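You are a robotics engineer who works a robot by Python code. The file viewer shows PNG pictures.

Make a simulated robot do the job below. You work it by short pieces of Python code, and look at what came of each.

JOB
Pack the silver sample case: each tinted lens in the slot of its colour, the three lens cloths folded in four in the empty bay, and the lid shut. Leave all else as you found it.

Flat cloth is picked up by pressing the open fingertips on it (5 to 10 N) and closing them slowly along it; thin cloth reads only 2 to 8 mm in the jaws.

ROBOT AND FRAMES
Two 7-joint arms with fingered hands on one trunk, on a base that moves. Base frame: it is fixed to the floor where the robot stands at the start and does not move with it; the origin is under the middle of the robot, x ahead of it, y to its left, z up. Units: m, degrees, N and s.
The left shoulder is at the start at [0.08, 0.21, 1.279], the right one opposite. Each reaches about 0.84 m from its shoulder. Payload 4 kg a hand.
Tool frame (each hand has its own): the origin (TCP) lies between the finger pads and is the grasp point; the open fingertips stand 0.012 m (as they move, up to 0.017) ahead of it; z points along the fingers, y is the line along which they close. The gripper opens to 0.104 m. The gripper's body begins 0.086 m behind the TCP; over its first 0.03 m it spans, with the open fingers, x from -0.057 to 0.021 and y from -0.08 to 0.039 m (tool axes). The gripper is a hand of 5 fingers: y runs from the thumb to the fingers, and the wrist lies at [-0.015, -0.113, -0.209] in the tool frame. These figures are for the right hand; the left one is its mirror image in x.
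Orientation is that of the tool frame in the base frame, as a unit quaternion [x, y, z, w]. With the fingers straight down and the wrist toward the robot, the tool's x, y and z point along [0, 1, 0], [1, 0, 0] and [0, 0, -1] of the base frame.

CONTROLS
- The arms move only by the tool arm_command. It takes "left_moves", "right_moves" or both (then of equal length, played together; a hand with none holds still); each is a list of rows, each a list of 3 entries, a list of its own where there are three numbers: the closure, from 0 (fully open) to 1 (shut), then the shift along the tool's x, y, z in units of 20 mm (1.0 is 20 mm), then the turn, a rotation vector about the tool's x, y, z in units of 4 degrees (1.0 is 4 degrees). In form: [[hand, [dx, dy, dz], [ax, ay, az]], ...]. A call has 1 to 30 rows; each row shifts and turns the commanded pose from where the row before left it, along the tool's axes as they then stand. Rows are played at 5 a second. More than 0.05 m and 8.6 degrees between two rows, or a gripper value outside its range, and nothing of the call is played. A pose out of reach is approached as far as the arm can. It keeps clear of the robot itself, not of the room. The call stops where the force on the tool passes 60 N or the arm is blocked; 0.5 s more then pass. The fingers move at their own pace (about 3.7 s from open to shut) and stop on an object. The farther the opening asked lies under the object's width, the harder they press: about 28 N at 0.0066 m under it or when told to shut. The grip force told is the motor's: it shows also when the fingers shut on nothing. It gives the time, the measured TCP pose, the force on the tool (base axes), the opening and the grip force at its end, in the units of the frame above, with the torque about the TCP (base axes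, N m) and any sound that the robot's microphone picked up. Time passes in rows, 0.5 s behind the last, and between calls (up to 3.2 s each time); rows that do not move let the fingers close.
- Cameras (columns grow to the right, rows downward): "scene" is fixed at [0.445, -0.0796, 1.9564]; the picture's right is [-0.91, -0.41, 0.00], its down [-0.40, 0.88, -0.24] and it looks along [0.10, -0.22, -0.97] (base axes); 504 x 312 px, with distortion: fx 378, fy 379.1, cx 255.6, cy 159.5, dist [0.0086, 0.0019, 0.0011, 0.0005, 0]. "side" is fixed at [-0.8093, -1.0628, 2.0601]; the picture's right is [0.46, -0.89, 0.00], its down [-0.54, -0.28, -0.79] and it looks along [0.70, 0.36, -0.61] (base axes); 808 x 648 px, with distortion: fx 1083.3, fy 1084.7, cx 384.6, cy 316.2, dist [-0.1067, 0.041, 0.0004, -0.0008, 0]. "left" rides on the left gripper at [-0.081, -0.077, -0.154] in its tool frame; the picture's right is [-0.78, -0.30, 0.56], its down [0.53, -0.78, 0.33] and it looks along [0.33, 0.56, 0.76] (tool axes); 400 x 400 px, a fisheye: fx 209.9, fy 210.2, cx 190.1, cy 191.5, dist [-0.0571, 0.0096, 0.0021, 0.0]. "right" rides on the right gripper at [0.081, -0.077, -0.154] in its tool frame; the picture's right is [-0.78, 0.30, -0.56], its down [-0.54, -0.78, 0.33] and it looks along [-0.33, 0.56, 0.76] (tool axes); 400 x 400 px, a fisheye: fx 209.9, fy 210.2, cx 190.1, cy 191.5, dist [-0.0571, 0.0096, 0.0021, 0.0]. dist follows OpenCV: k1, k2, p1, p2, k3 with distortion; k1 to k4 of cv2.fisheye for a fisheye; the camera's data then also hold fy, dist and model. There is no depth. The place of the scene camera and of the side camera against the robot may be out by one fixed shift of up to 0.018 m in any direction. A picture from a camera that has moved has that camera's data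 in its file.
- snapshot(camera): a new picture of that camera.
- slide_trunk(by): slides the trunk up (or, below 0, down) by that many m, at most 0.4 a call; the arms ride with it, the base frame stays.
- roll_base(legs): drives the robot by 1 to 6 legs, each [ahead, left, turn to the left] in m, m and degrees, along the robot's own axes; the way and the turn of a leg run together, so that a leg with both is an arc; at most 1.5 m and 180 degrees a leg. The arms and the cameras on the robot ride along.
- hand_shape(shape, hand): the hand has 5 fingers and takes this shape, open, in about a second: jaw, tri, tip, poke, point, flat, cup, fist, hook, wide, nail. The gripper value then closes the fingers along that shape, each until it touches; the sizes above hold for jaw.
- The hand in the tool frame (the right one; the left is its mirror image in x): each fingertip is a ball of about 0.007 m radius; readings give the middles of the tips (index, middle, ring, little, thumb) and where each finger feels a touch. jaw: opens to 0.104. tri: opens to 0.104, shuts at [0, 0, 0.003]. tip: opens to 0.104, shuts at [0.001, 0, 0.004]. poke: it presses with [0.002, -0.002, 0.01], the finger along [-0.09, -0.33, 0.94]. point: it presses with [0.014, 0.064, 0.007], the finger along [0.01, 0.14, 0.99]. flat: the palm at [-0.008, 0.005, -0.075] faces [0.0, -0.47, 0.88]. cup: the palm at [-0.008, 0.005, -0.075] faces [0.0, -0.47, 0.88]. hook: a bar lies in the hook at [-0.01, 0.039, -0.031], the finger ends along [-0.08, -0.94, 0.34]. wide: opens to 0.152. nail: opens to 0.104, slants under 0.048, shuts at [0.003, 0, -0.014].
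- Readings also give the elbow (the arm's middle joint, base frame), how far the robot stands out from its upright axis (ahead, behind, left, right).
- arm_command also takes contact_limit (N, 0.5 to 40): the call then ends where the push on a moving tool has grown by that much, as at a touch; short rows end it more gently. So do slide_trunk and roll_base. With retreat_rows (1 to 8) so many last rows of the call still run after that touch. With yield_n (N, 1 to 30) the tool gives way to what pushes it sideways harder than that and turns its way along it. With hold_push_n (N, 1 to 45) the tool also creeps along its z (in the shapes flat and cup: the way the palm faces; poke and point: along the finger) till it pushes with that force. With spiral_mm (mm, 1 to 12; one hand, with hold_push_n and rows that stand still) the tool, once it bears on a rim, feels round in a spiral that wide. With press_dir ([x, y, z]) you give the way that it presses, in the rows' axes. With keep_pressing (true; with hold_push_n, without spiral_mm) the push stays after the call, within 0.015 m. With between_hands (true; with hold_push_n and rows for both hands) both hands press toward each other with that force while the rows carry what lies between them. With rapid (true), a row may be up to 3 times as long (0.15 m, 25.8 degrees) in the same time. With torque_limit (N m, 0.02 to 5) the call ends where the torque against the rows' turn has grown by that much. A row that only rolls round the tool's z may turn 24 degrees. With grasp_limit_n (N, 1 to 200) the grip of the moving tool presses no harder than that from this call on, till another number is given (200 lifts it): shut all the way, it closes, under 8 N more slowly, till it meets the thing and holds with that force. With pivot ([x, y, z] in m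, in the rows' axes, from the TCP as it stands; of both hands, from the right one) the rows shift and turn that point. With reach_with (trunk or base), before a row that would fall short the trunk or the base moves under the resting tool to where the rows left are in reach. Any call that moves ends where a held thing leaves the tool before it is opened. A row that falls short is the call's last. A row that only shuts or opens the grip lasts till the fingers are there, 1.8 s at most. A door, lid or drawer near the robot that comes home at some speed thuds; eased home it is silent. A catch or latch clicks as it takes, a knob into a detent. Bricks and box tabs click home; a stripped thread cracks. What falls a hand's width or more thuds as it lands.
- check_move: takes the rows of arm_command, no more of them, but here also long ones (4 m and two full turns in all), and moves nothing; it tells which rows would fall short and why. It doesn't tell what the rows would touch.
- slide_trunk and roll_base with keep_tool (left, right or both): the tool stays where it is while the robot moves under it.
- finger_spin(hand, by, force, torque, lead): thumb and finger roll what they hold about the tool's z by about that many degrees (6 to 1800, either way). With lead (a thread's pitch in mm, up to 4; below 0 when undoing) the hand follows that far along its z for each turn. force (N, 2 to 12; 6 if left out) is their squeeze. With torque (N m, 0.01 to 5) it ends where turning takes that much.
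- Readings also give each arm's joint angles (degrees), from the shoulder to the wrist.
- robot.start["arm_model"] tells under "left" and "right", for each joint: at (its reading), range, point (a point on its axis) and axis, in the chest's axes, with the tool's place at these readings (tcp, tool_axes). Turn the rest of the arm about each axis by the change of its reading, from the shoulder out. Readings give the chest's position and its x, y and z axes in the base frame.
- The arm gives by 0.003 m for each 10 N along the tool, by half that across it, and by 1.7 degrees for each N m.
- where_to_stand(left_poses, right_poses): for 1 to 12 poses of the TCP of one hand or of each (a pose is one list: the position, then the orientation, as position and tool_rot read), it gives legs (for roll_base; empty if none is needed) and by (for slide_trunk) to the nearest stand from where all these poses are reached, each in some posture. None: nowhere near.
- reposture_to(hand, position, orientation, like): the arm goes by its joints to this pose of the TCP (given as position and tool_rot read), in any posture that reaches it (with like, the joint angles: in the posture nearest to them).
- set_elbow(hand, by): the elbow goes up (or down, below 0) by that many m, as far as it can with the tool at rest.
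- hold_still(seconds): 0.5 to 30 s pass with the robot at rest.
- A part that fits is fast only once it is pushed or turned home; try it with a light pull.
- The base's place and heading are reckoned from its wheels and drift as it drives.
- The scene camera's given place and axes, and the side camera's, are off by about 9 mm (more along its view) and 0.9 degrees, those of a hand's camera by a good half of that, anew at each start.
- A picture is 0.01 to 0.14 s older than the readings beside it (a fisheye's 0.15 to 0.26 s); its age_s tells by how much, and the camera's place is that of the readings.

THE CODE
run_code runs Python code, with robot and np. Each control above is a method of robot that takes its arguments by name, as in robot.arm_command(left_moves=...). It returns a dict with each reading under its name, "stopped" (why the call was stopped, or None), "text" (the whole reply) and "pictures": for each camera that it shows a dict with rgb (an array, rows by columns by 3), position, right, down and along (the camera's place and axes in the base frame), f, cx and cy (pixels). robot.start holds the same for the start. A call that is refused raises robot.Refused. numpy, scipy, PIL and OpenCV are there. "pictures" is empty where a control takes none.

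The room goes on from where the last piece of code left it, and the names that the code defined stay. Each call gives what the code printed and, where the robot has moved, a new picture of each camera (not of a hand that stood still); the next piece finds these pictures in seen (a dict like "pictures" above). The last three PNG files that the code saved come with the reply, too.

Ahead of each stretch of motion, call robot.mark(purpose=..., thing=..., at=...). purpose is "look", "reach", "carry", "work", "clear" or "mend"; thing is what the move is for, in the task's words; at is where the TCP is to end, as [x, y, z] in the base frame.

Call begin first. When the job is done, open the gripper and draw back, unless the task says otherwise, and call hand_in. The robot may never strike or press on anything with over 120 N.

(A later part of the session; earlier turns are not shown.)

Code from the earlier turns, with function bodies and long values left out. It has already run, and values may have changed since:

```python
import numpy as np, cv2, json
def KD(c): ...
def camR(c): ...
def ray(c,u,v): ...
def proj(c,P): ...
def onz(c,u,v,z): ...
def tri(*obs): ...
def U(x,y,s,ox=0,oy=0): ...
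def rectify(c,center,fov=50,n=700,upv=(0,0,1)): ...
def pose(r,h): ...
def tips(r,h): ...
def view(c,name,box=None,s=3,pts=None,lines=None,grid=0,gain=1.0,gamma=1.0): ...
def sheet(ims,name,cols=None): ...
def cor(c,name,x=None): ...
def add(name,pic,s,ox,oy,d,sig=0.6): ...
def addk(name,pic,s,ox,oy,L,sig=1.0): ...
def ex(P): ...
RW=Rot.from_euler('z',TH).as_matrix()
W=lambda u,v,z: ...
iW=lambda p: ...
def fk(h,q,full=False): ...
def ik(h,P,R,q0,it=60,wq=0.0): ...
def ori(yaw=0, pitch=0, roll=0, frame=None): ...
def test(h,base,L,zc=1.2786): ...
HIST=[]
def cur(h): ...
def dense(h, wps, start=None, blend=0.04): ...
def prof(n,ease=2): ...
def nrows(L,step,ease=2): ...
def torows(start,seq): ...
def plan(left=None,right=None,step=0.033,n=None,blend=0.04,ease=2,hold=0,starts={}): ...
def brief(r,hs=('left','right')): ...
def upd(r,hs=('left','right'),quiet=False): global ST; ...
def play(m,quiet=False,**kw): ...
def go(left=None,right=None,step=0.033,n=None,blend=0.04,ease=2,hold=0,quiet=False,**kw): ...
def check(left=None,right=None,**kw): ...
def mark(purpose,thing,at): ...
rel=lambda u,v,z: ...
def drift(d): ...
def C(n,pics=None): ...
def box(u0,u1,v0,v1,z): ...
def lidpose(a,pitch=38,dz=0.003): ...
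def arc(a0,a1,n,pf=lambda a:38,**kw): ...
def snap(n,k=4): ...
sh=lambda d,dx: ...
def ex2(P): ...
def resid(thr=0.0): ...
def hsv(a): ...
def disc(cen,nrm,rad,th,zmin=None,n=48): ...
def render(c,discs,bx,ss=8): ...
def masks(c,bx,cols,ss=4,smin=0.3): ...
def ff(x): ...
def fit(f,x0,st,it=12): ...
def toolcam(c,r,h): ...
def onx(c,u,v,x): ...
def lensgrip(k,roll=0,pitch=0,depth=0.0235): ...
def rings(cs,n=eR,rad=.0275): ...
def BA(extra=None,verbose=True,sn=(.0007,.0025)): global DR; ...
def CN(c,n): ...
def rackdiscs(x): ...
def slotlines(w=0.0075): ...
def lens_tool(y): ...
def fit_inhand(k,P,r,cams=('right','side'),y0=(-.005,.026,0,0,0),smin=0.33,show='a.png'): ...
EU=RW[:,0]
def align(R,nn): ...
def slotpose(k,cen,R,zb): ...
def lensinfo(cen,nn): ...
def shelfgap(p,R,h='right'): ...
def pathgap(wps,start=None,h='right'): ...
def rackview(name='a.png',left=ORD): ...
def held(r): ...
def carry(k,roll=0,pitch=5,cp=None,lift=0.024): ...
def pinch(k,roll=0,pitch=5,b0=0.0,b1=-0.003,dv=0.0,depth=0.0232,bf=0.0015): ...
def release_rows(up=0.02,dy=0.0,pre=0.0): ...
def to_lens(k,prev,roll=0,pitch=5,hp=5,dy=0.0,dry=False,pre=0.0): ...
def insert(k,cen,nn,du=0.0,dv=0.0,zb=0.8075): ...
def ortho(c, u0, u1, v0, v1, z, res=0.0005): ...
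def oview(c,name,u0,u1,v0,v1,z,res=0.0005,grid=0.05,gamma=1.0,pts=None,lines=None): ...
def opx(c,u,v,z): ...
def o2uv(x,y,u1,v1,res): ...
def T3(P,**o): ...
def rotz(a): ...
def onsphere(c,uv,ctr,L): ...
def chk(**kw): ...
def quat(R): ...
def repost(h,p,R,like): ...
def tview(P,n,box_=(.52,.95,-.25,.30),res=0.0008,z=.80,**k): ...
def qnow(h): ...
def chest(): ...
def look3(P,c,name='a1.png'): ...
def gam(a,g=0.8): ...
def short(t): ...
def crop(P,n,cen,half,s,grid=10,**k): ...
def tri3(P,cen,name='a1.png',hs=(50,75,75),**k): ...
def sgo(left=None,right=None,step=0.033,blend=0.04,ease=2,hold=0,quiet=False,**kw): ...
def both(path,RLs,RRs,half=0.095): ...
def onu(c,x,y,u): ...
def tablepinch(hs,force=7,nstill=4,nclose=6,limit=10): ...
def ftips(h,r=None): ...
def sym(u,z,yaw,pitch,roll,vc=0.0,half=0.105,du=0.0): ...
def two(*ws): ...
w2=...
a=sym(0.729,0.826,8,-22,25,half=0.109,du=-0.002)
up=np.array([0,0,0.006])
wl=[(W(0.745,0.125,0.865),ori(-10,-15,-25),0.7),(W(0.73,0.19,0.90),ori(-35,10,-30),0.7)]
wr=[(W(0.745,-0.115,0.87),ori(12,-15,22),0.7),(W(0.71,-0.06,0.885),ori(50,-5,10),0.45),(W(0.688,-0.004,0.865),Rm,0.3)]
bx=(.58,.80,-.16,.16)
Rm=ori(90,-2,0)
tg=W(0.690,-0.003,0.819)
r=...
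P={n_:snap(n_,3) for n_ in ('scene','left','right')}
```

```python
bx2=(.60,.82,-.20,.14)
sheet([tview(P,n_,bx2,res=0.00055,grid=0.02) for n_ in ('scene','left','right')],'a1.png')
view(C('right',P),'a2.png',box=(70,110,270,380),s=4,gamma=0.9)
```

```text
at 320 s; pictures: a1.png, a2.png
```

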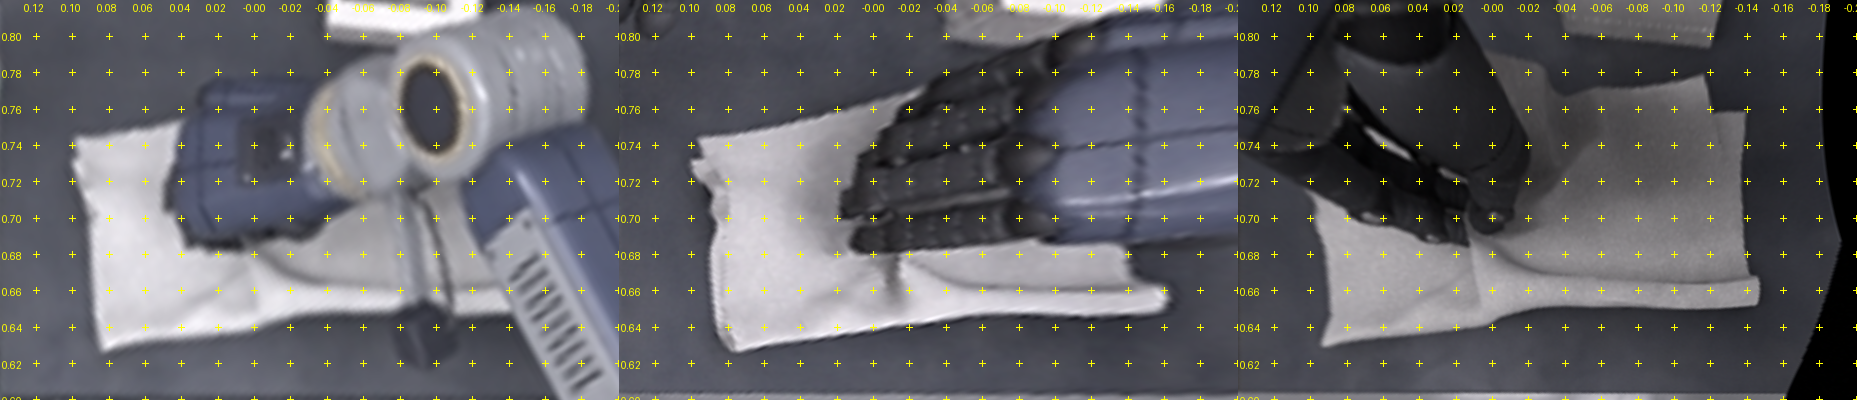

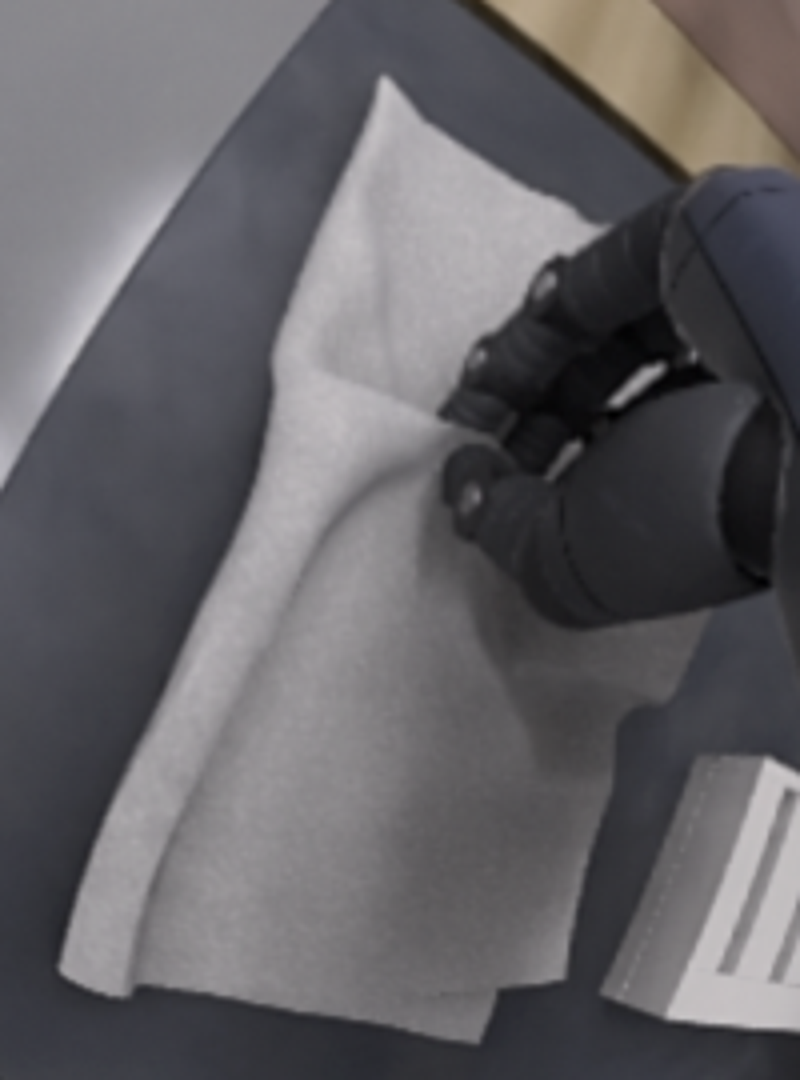

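```python
mark('mend','white lens cloth',cur('right')[0])
gs=np.linspace(1,0.3,15)[1:]
r=play({'right_moves':[[float(g),[0,0,0],[0,0,0]] for g in gs]},hold_push_n=6)
print(ftips('right'),np.round([iW(t) for t in tips(r,'right')],4)[[0,1,4]])
P={n_:snap(n_,3) for n_ in ('scene','left','right')}
sheet([tview(P,n_,bx2,res=0.00055,grid=0.02) for n_ in ('scene','left','right')],'a1.png')
```

```text
R uvz [ 0.6911 -0.0038  0.8133] F [-0.3 -0.6  6.6] w 0.0724 gf 0.1 q [ -5  35 -27  54  48 -71 -70] el [ 0.44 -0.26  1.02] 
 t 324.5 stopped: None {'left_mean force': [-3.2, -3.24, 0.99], 'right_mean force': [0.07, -0.29, 6.46], "right joints allow a turn about the tool's z of": [170.0, -40.0]}
[[6, 45, 4], [-10, 45, 4], [0, -44, 3]] [[ 0.6851  0.0411  0.8079]
 [ 0.7014  0.0408  0.8082]
 [ 0.6914 -0.0483  0.8113]]
at 325 s; pictures: scene, right, side, a1.png
```

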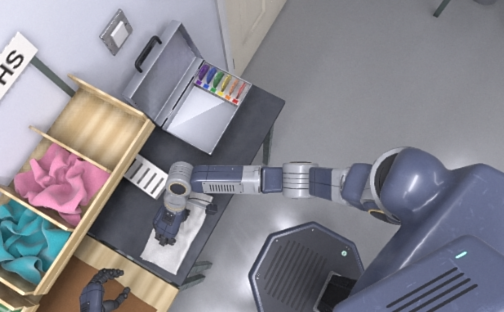

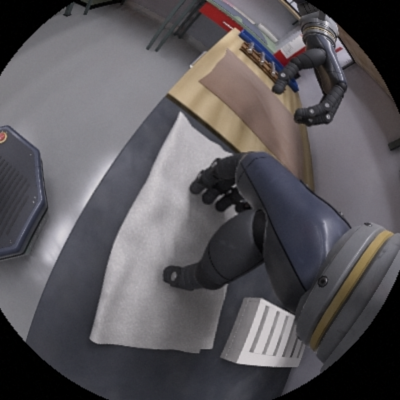

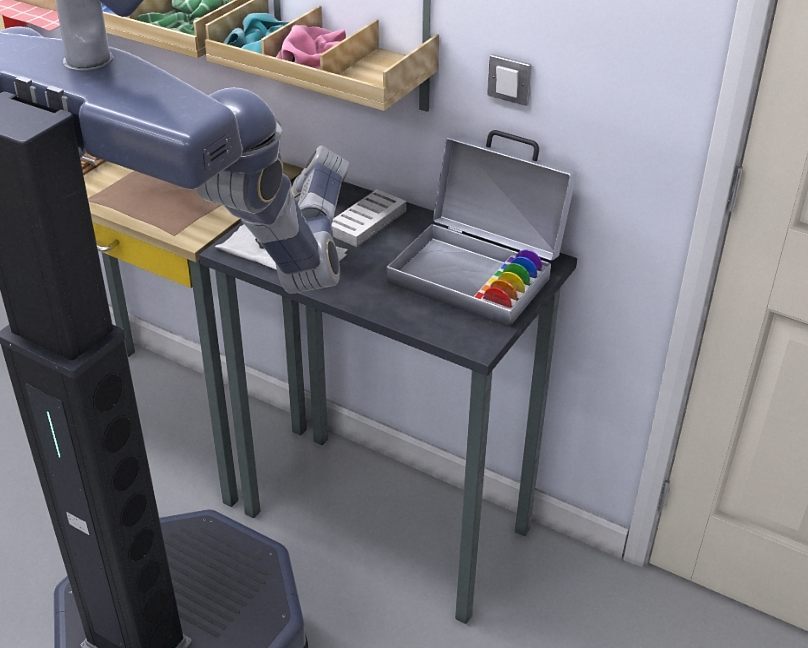

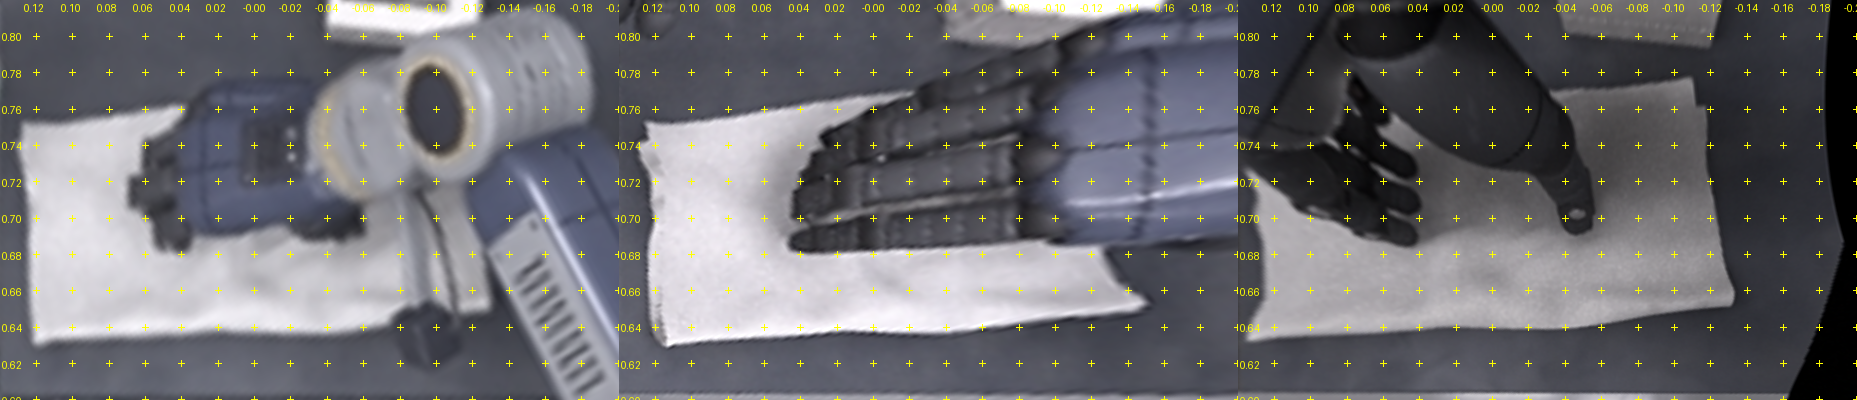

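```python
def pinch2(h,p,yaw,g0,force=8,rate=0.04,pit=(1.0,6.0),limit=20,roll=0):
    n=int(np.ceil((1-g0)/rate)); gs=np.linspace(g0,1,n+1)[1:]
    p0,R0=cur(h); seq=[]
    for g in gs:
        sp=0.014+0.104*(1-g)
        seq.append((p0,ori(yaw,float(np.clip(np.degrees(0.0022/sp),pit[0],pit[1])),roll),g))
    seq.append(seq[-1])
    Rs=ori(yaw,float(np.clip(np.degrees(0.0022/(0.014+0.104*(1-g0))),pit[0],pit[1])),roll)
    rows=[[g0,[0,0,0],[0,0,0]]]*5+torows((p0,Rs),seq)
    return play({h+'_moves':rows},hold_push_n=force,grasp_limit_n=limit)
tg=W(0.698,0.001,0.818); Rm=ori(94.5,1.4,0)
r=sgo(right=[(cur('right')[0]+np.array([0,0,0.009]),None,0.3),(tg,Rm,0.3)],step=0.012,blend=0.003,quiet=True)
r=pinch2('right',tg,94.5,0.3)
print(ftips('right'),np.round([iW(t) for t in tips(r,'right')],4)[[0,1,4]])
P={n_:snap(n_,3) for n_ in ('scene','left','right')}
sheet([tview(P,n_,bx2,res=0.00055,grid=0.02) for n_ in ('scene','left','right')],'a1.png')
sheet([gam(rectify(C('left',P),tg,fov=40,n=800),1),gam(rectify(C('right',P),tg,fov=75,n=800),1)],'a2.png')
```

```text
R uvz [0.6979 0.0022 0.8105] F [-0.6  1.6  8.1] w 0.0129 gf 20.1 q [ -6  38 -24  46  57 -72 -82] el [ 0.45 -0.25  1.03] 
 t 330.9 stopped: None {'left_mean force': [-0.87, -2.47, 0.45], 'right_mean force': [-0.26, 1.19, 8.83], "right joints allow a turn about the tool's z of": [180.0, -30.0]}
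[[6, 13, 3], [-12, 14, 3], [1, -1, -2]] [[0.6912 0.0146 0.8086]
 [0.7086 0.0178 0.8093]
 [0.6969 0.0008 0.8119]]
at 331 s; pictures: scene, right, side, a1.png, a2.png
```

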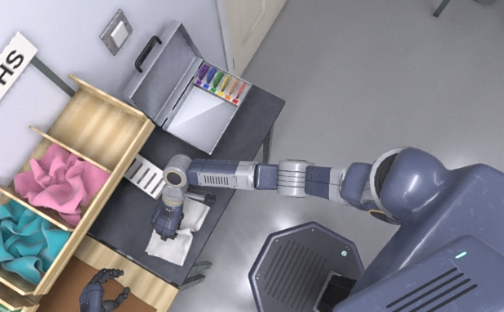

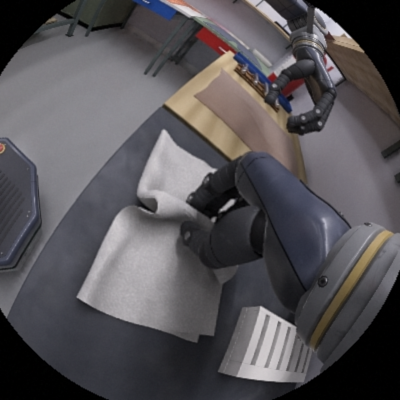

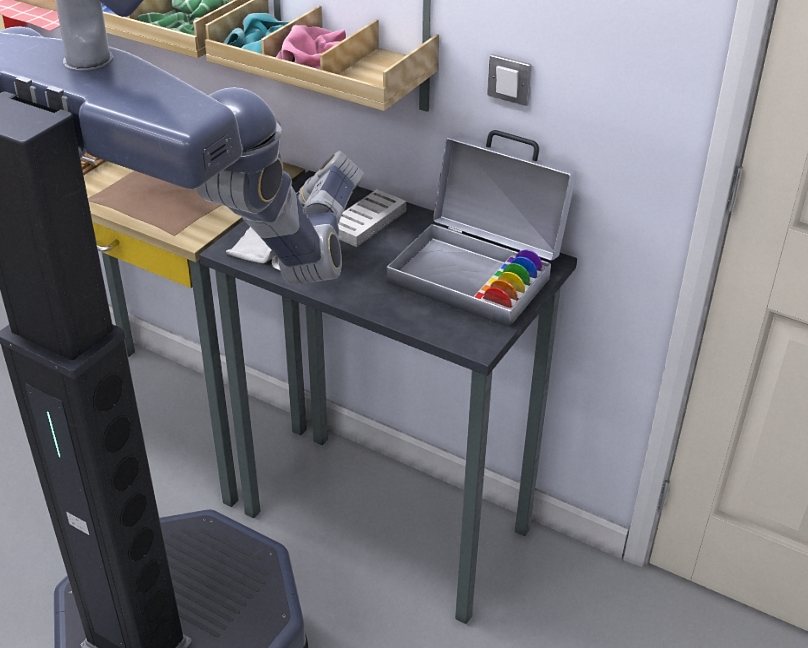

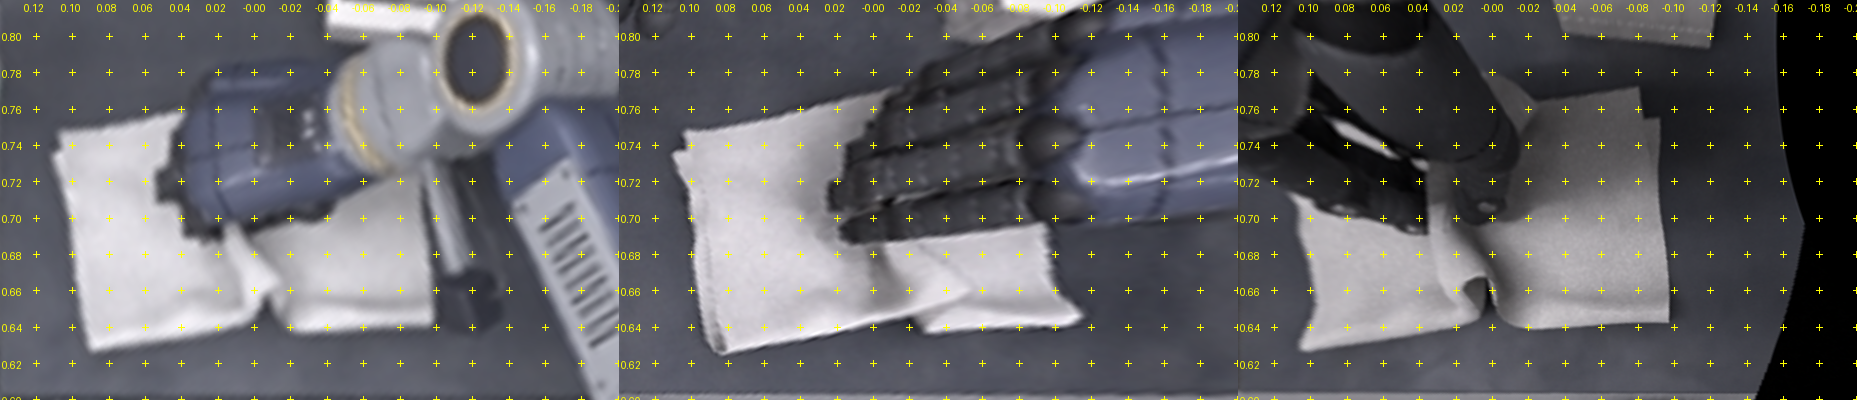

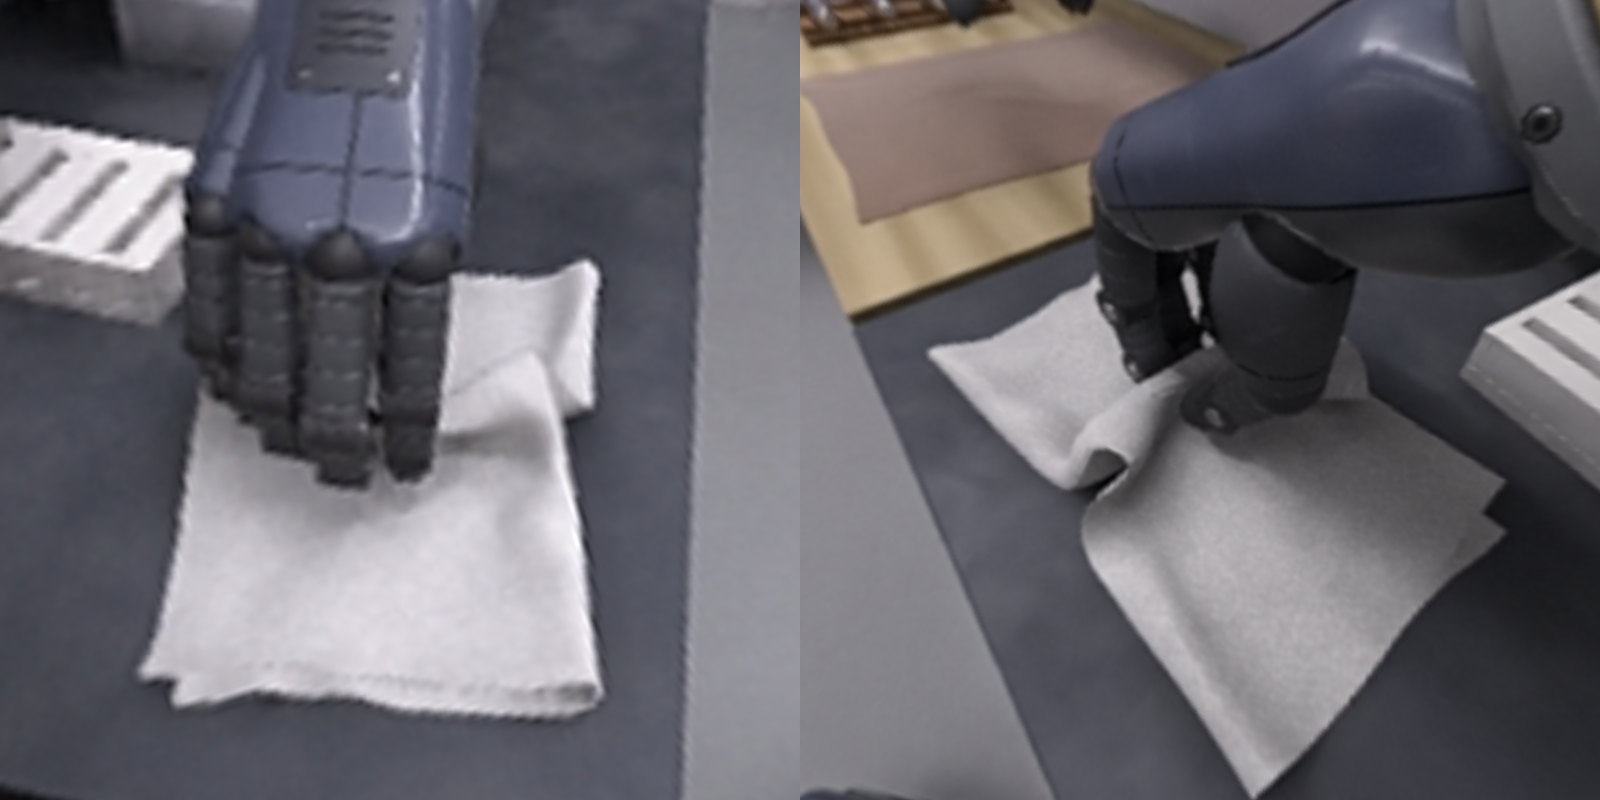

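```python
p0,R0=cur('right')
mark('carry','white lens cloth',W(0.835,-0.326,0.822))
r=sgo(right=[(p0+np.array([0,0,0.05]),ori(94.5,2,0)),(W(0.68,-0.03,0.935),ori(80,0,0))],step=0.016,grasp_limit_n=13)
print(ftips('right'))
P={n_:snap(n_,3) for n_ in ('scene','left','right')}
cen=cur('right')[0]-np.array([0,0,0.04])
sheet([gam(rectify(C('left',P),cen,fov=40,n=800),1),gam(rectify(C('right',P),cen,fov=65,n=800),1)],'a2.png')
```

```text
R uvz [ 0.679  -0.0306  0.9315] F [-0.3  1.   0.8] w 0.0095 gf 13.0 q [  0  33 -25  80  43 -87 -50] el [ 0.43 -0.27  1.02] 
 t 333.8 stopped: None {"right joints allow a turn about the tool's z of": [220.0, -130.0]}
[[6, 13, 3], [-11, 13, 2], [2, -2, 0]]
at 335 s; pictures: scene, right, side, a2.png
```

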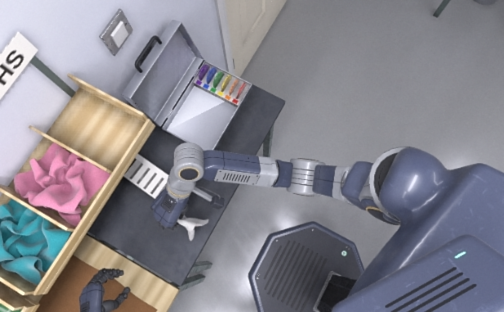

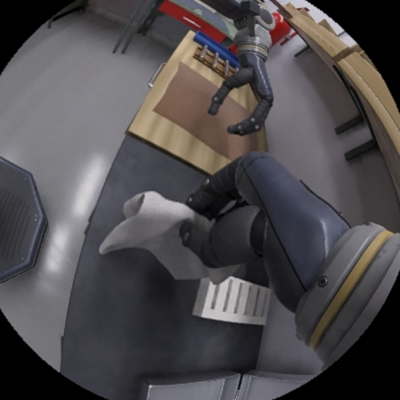

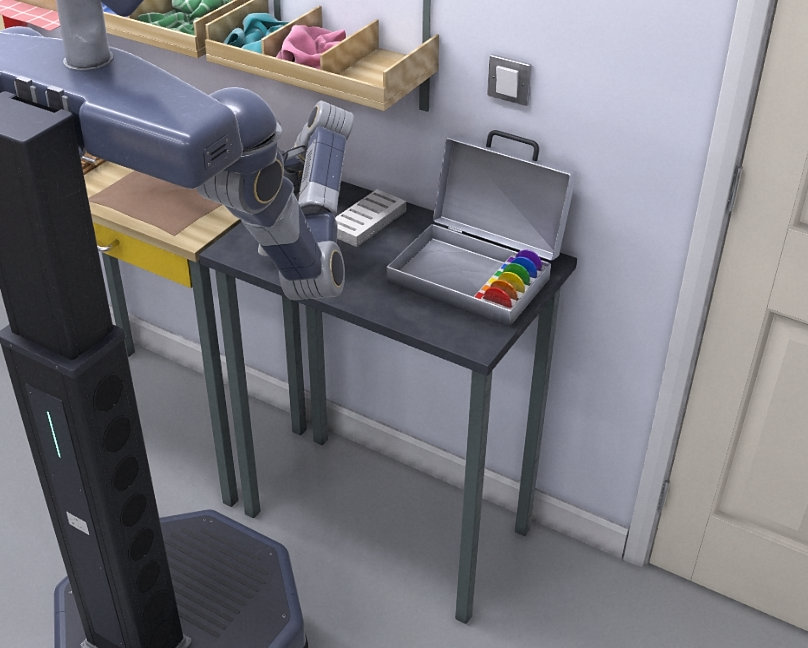

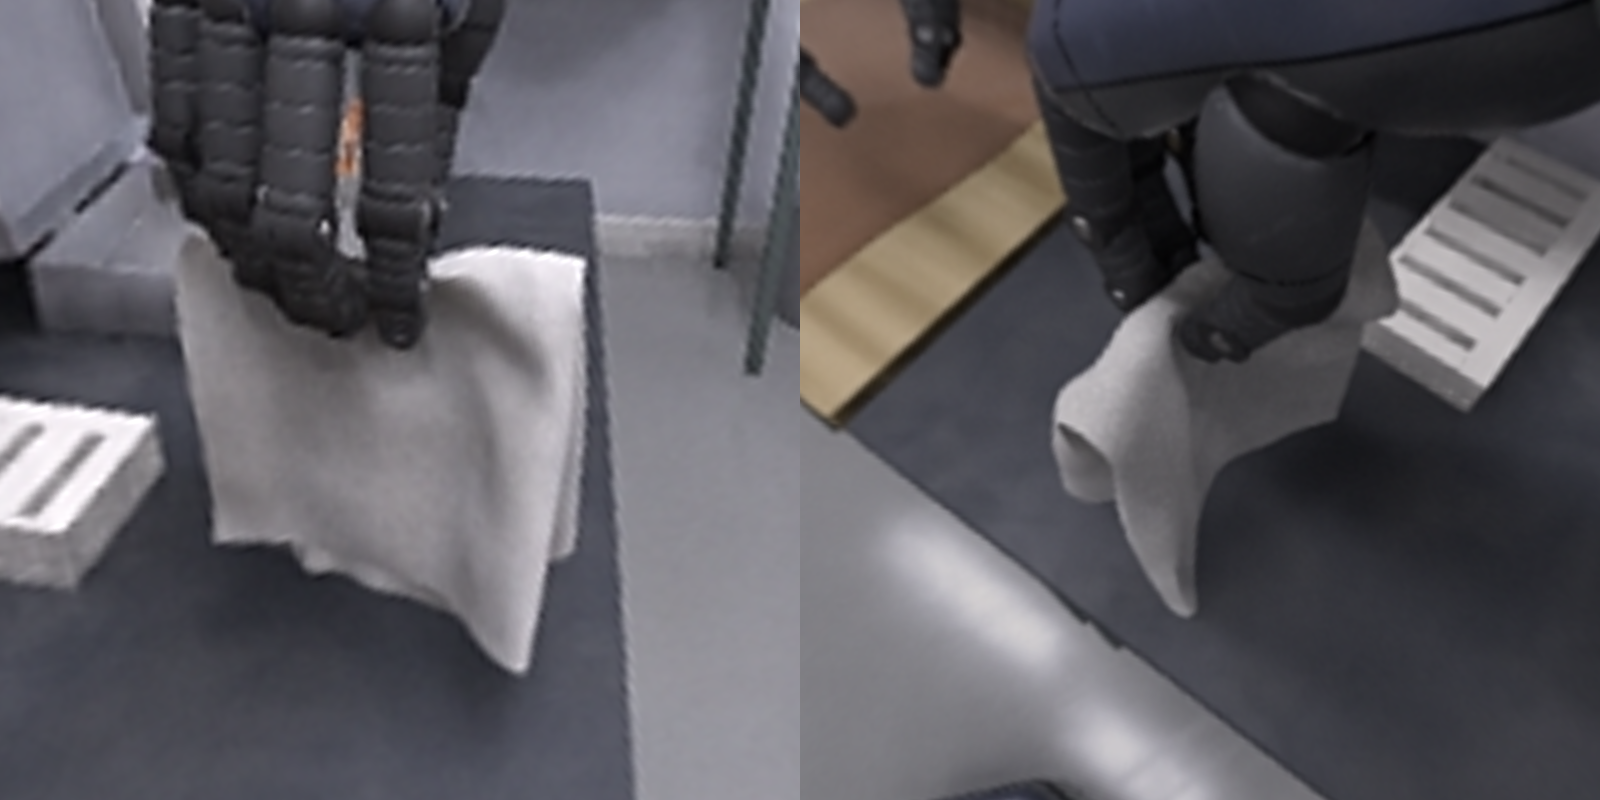

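```python
VB=-0.328
wr=[(W(0.655,-0.2,0.93),ori(25,0,0)),(W(0.66,VB,0.915),ori(0,0,0)),(W(0.725,VB,0.89),ori(0,-2,0)),(W(0.785,VB,0.853),ori(0,-6,0)),(W(0.836,VB,0.826),ori(0,-12,0))]
r=sgo(right=wr,step=0.021,blend=0.03,grasp_limit_n=13)
print(ftips('right'))
P={n_:snap(n_,3) for n_ in ('scene','right','side')}
bb=(.70,.92,-.46,-.21)
sheet([tview(P,'scene',bb,res=0.0004,grid=0.02,z=.806),tview(P,'right',bb,res=0.0004,grid=0.02,z=.806),crop(P,'side',W(.8,-.33,.82),70,4.2,grid=0)],'a1.png')
```

```text
R uvz [ 0.8348 -0.3285  0.8264] F [-1.  -1.4  0.1] w 0.0092 gf 13.2 q [ 13  44  -8  44   9 -63  -8] el [ 0.47 -0.31  1.05] 
 t 341.1 stopped: None {"right joints allow a turn about the tool's z of": [70.0, -40.0]}
[[6, 12, 3], [-11, 14, 5], [1, -2, 0]]
at 341 s; pictures: scene, right, side, a1.png
```

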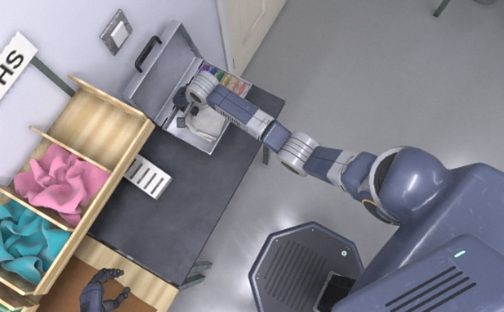

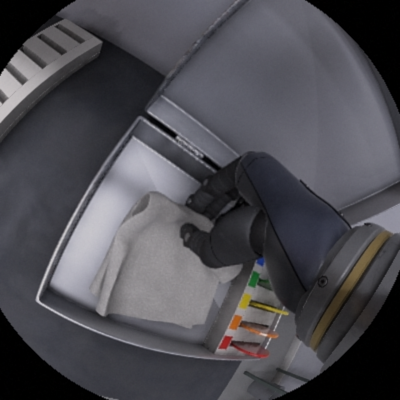

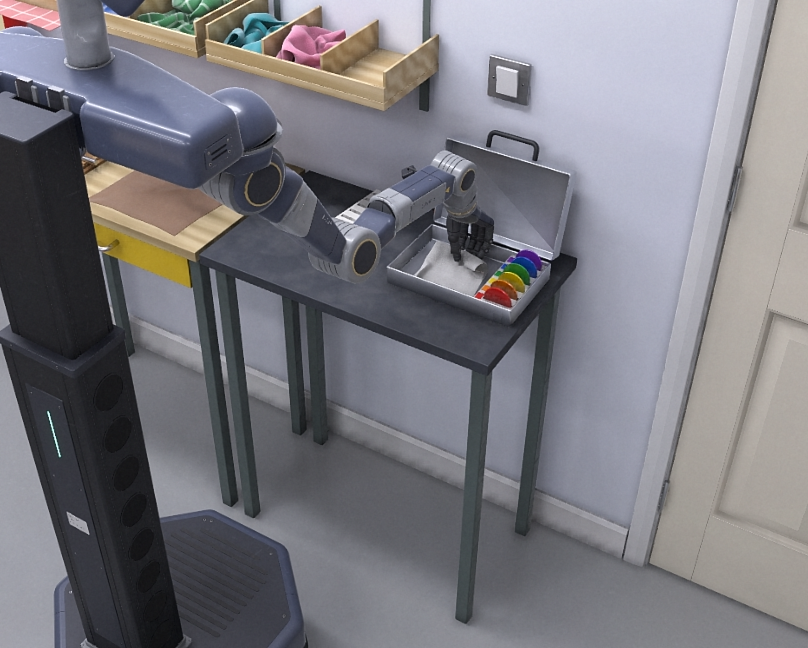

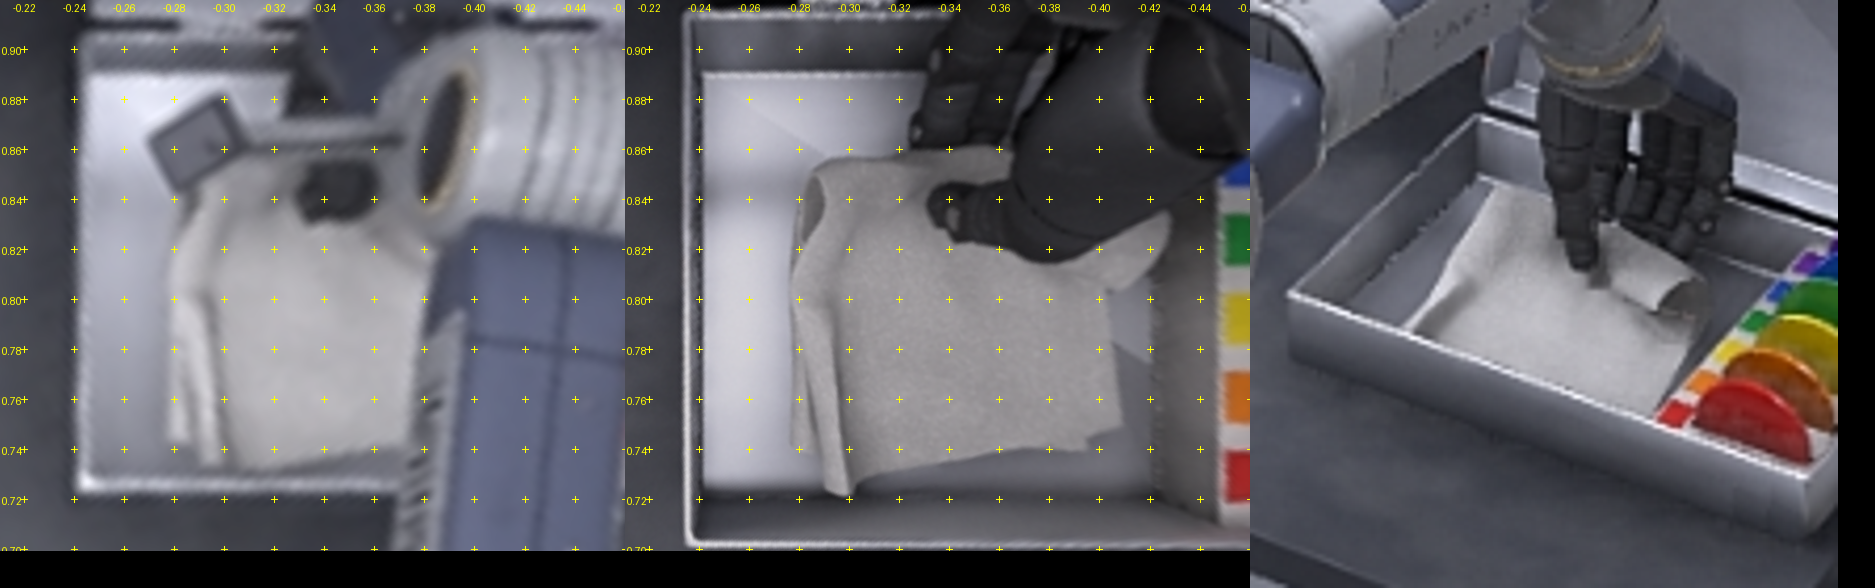

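```python
R1=ori(0,-15,0)
r=sgo(right=[(W(0.842,-0.317,0.826),R1)],step=0.012,quiet=True)
mark('clear','white lens cloth',W(0.78,-0.28,0.93))
p0=cur('right')[0]
play({'right_moves':torows(cur('right'),[(p0+np.array([0,0,.002]),R1,0.86),(p0+np.array([0,0,.005]),R1,0.78),(p0+np.array([0,0,.010]),R1,0.74),(p0+np.array([0,0,.02])+EU*0.003,R1,0.74),(p0+np.array([0,0,.035])+EU*0.006,ori(0,-10,0),0.74)])},quiet=True)
r=sgo(right=[(W(0.835,-0.317,0.895),ori(0,0,0),0.7),(W(0.77,-0.29,0.93),ori(5,15,5),0.7)],step=0.03)
P={n_:snap(n_,3) for n_ in ('scene','right','side')}
sheet([tview(P,'scene',bb,res=0.0004,grid=0.02,z=.806),tview(P,'right',bb,res=0.0004,grid=0.02,z=.806),crop(P,'side',W(.8,-.33,.82),70,4.2,grid=0)],'a1.png')
```

```text
R uvz [ 0.7697 -0.2903  0.931 ] F [0.7 0.8 2.5] w 0.0303 gf 0.0 q [ 20  16  -8  93  22 -60 -18] el [ 0.34 -0.29  0.99] 
 t 346.0 stopped: None {"right joints allow a turn about the tool's z of": [200.0, -170.0]}
at 346 s; pictures: scene, right, side, a1.png
```

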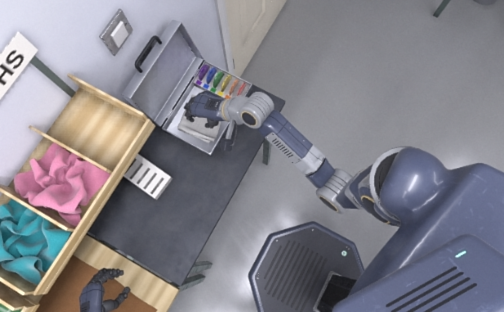

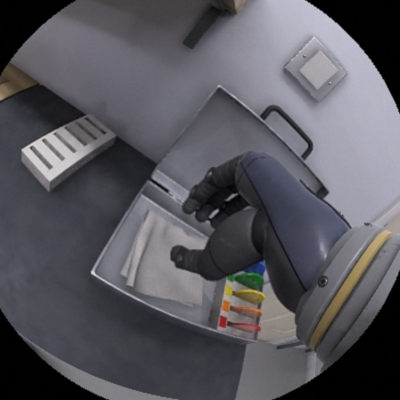

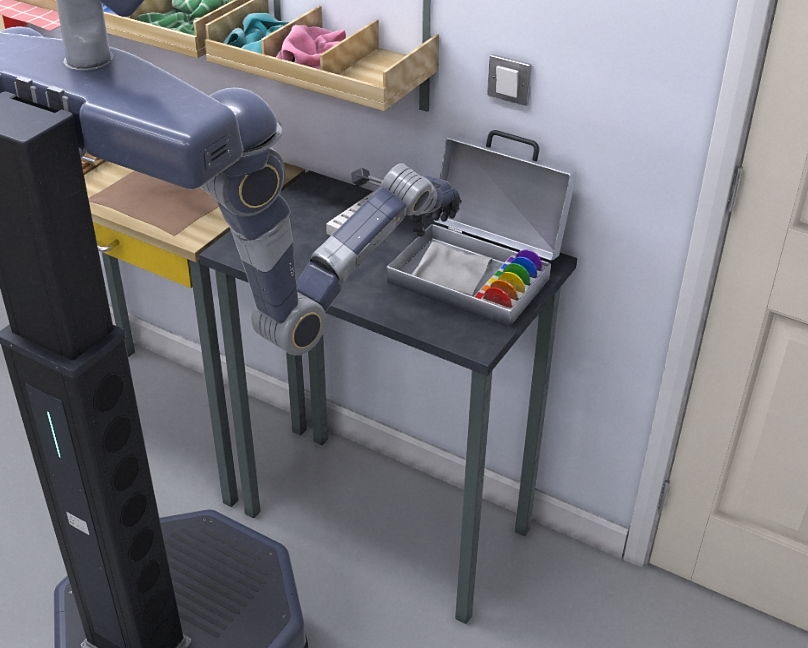

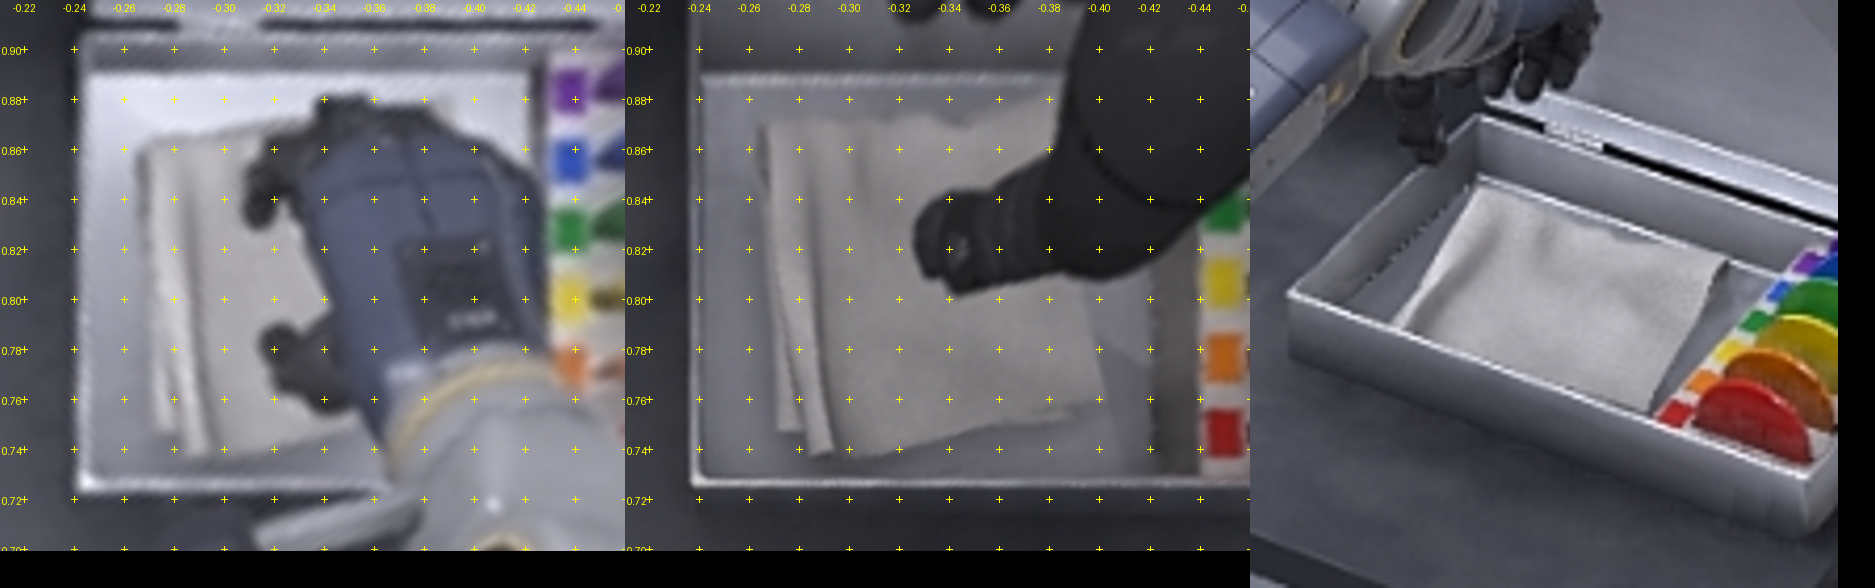

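```python
PB={n_:snap(n_,8) for n_ in ('scene','side')}
sheet([oview(C('scene',PB),None,.77,1.01,-.07,.25,1.155,res=0.0003,grid=0.02),view(C('side',PB),None,box=(225,0,365,85),s=6,grid=10)],'a1.png')
```

```text
at 346 s; pictures: none, as the robot has not moved
```

View /workdir/runs/start0/a1.png

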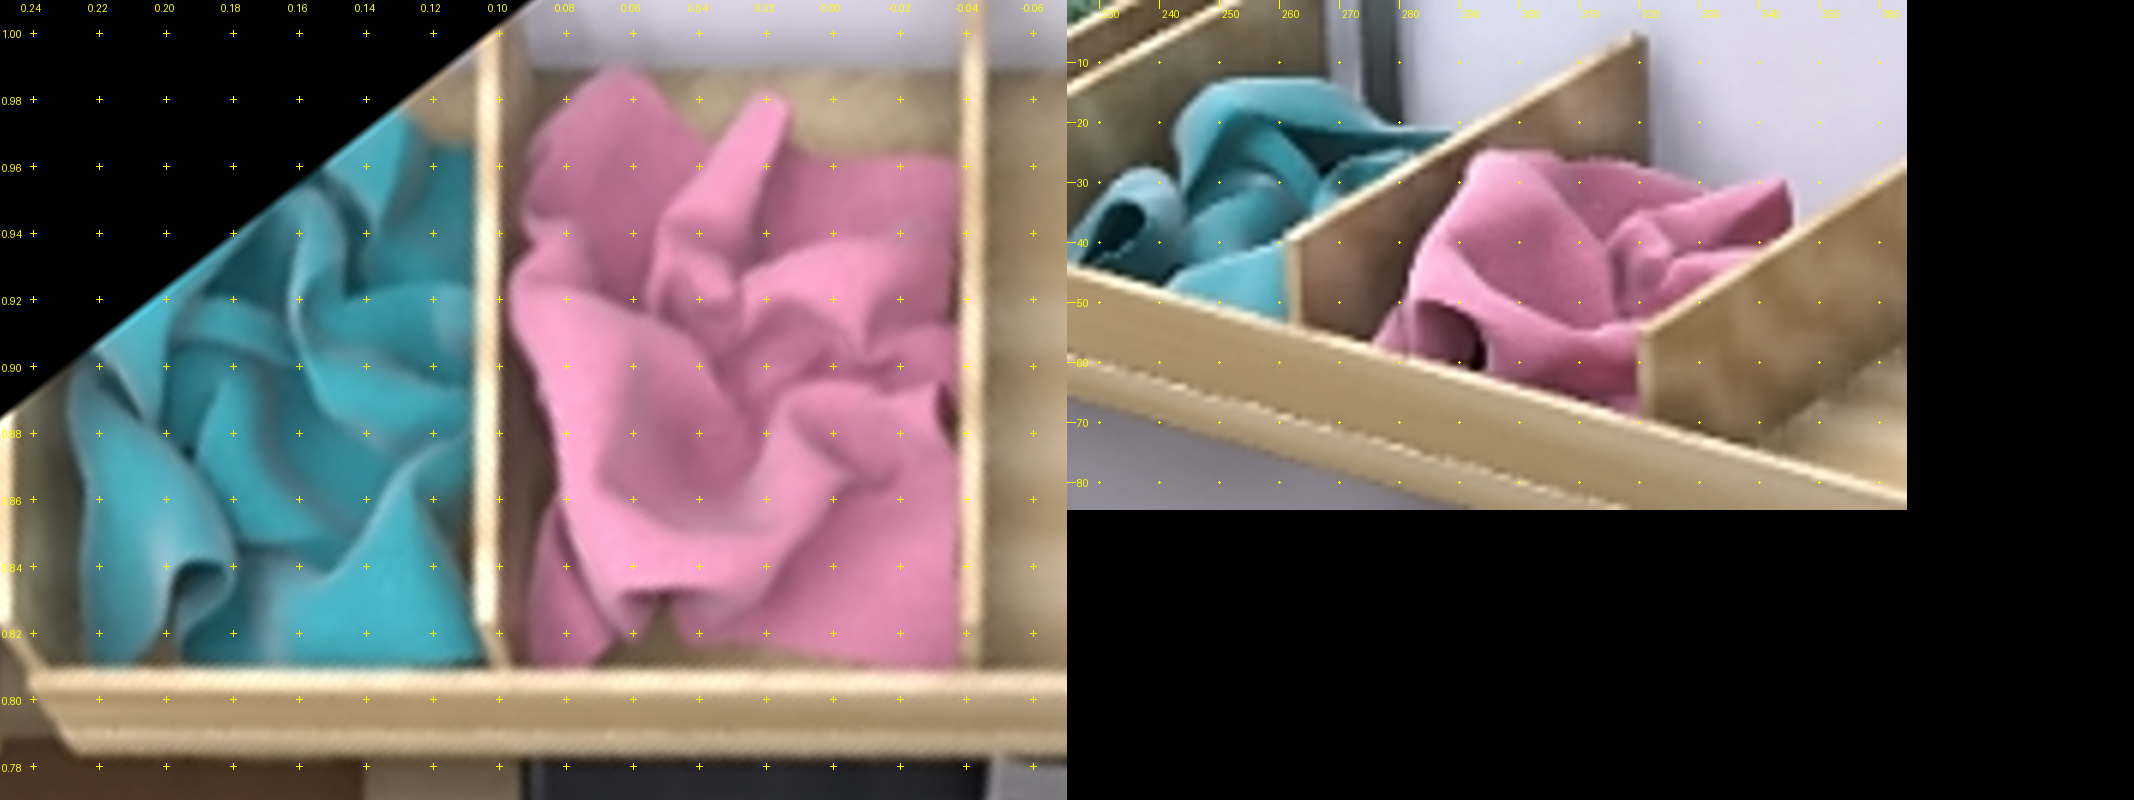

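```python
for r_ in HIST:
    p,R=pose(r_,'right')
    if iW(p)[2]>1.1: print(r_['clock'],iW(p),np.round(RW.T@R,2).T.tolist(),np.round(r_['right_joint angles']).astype(int),r_['chest position'],r_['right_width'])
cs=C('scene',PB); cd=C('side',PB)
sheet([view(cs,None,box=(20,150,110,240),s=9,grid=10),view(cd,None,box=(265,15,355,75),s=10,grid=10)],'a1.png')
```

```text
132.7 [ 0.8616 -0.1121  1.2343] [[-0.73, 0.68, 0.0], [0.68, 0.73, 0.08], [0.05, 0.06, -1.0]] [ 22  83 -44  77  70 -90  -2] [0.2843, -0.0743, 1.28] 0.0377
133.9 [ 0.8688 -0.1143  1.1923] [[-0.73, 0.69, -0.0], [0.68, 0.73, 0.06], [0.04, 0.04, -1.0]] [ 22  78 -47  78  67 -87  -4] [0.2842, -0.0744, 1.28] 0.0306
135.8 [ 0.8693 -0.1138  1.1574] [[-0.73, 0.68, -0.0], [0.68, 0.73, 0.05], [0.04, 0.04, -1.0]] [ 24  74 -50  80  66 -84  -5] [0.2841, -0.0744, 1.2793] 0.032
138.4 [ 0.8694 -0.1139  1.1573] [[-0.73, 0.68, -0.0], [0.68, 0.73, 0.05], [0.04, 0.04, -1.0]] [ 24  74 -50  80  66 -84  -5] [0.2842, -0.0744, 1.2793] 0.0
140.3 [ 0.8648 -0.1113  1.2799] [[-0.71, 0.71, 0.0], [0.7, 0.7, 0.14], [0.1, 0.1, -0.99]] [ 21  88 -42  75  71 -90   0] [0.2842, -0.0743, 1.2792] 0.0
144.3 [ 0.6752 -0.0803  1.2201] [[-0.38, 0.84, 0.4], [0.91, 0.25, 0.34], [0.19, 0.49, -0.85]] [ 34  62 -46 136  52 -93  60] [0.2835, -0.0744, 1.2789] 0.0
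149.2 [ 0.6846 -0.1001  1.1105] [[0.1, 0.91, 0.4], [0.91, -0.24, 0.34], [0.4, 0.33, -0.85]] [  34   44  -86  140   -6 -103   84] [0.2825, -0.0744, 1.2796] 0.0
150.8 [ 0.6847 -0.1003  1.1105] [[0.1, 0.91, 0.4], [0.91, -0.24, 0.34], [0.4, 0.33, -0.85]] [  34   44  -86  140   -6 -103   84] [0.2826, -0.0747, 1.2796] 0.0
153.5 [ 0.6847 -0.1002  1.1105] [[0.1, 0.91, 0.4], [0.91, -0.24, 0.34], [0.4, 0.33, -0.85]] [  34   44  -86  140   -6 -103   84] [0.2826, -0.0746, 1.2796] 0.0
157.2 [ 0.6804 -0.09    1.1004] [[-0.11, 0.76, 0.63], [0.98, 0.0, 0.17], [0.13, 0.64, -0.75]] [ 67  42 -90 137  32 -66  68] [0.2834, -0.0749, 1.2791] 0.0
at 346 s; pictures: a1.png
```

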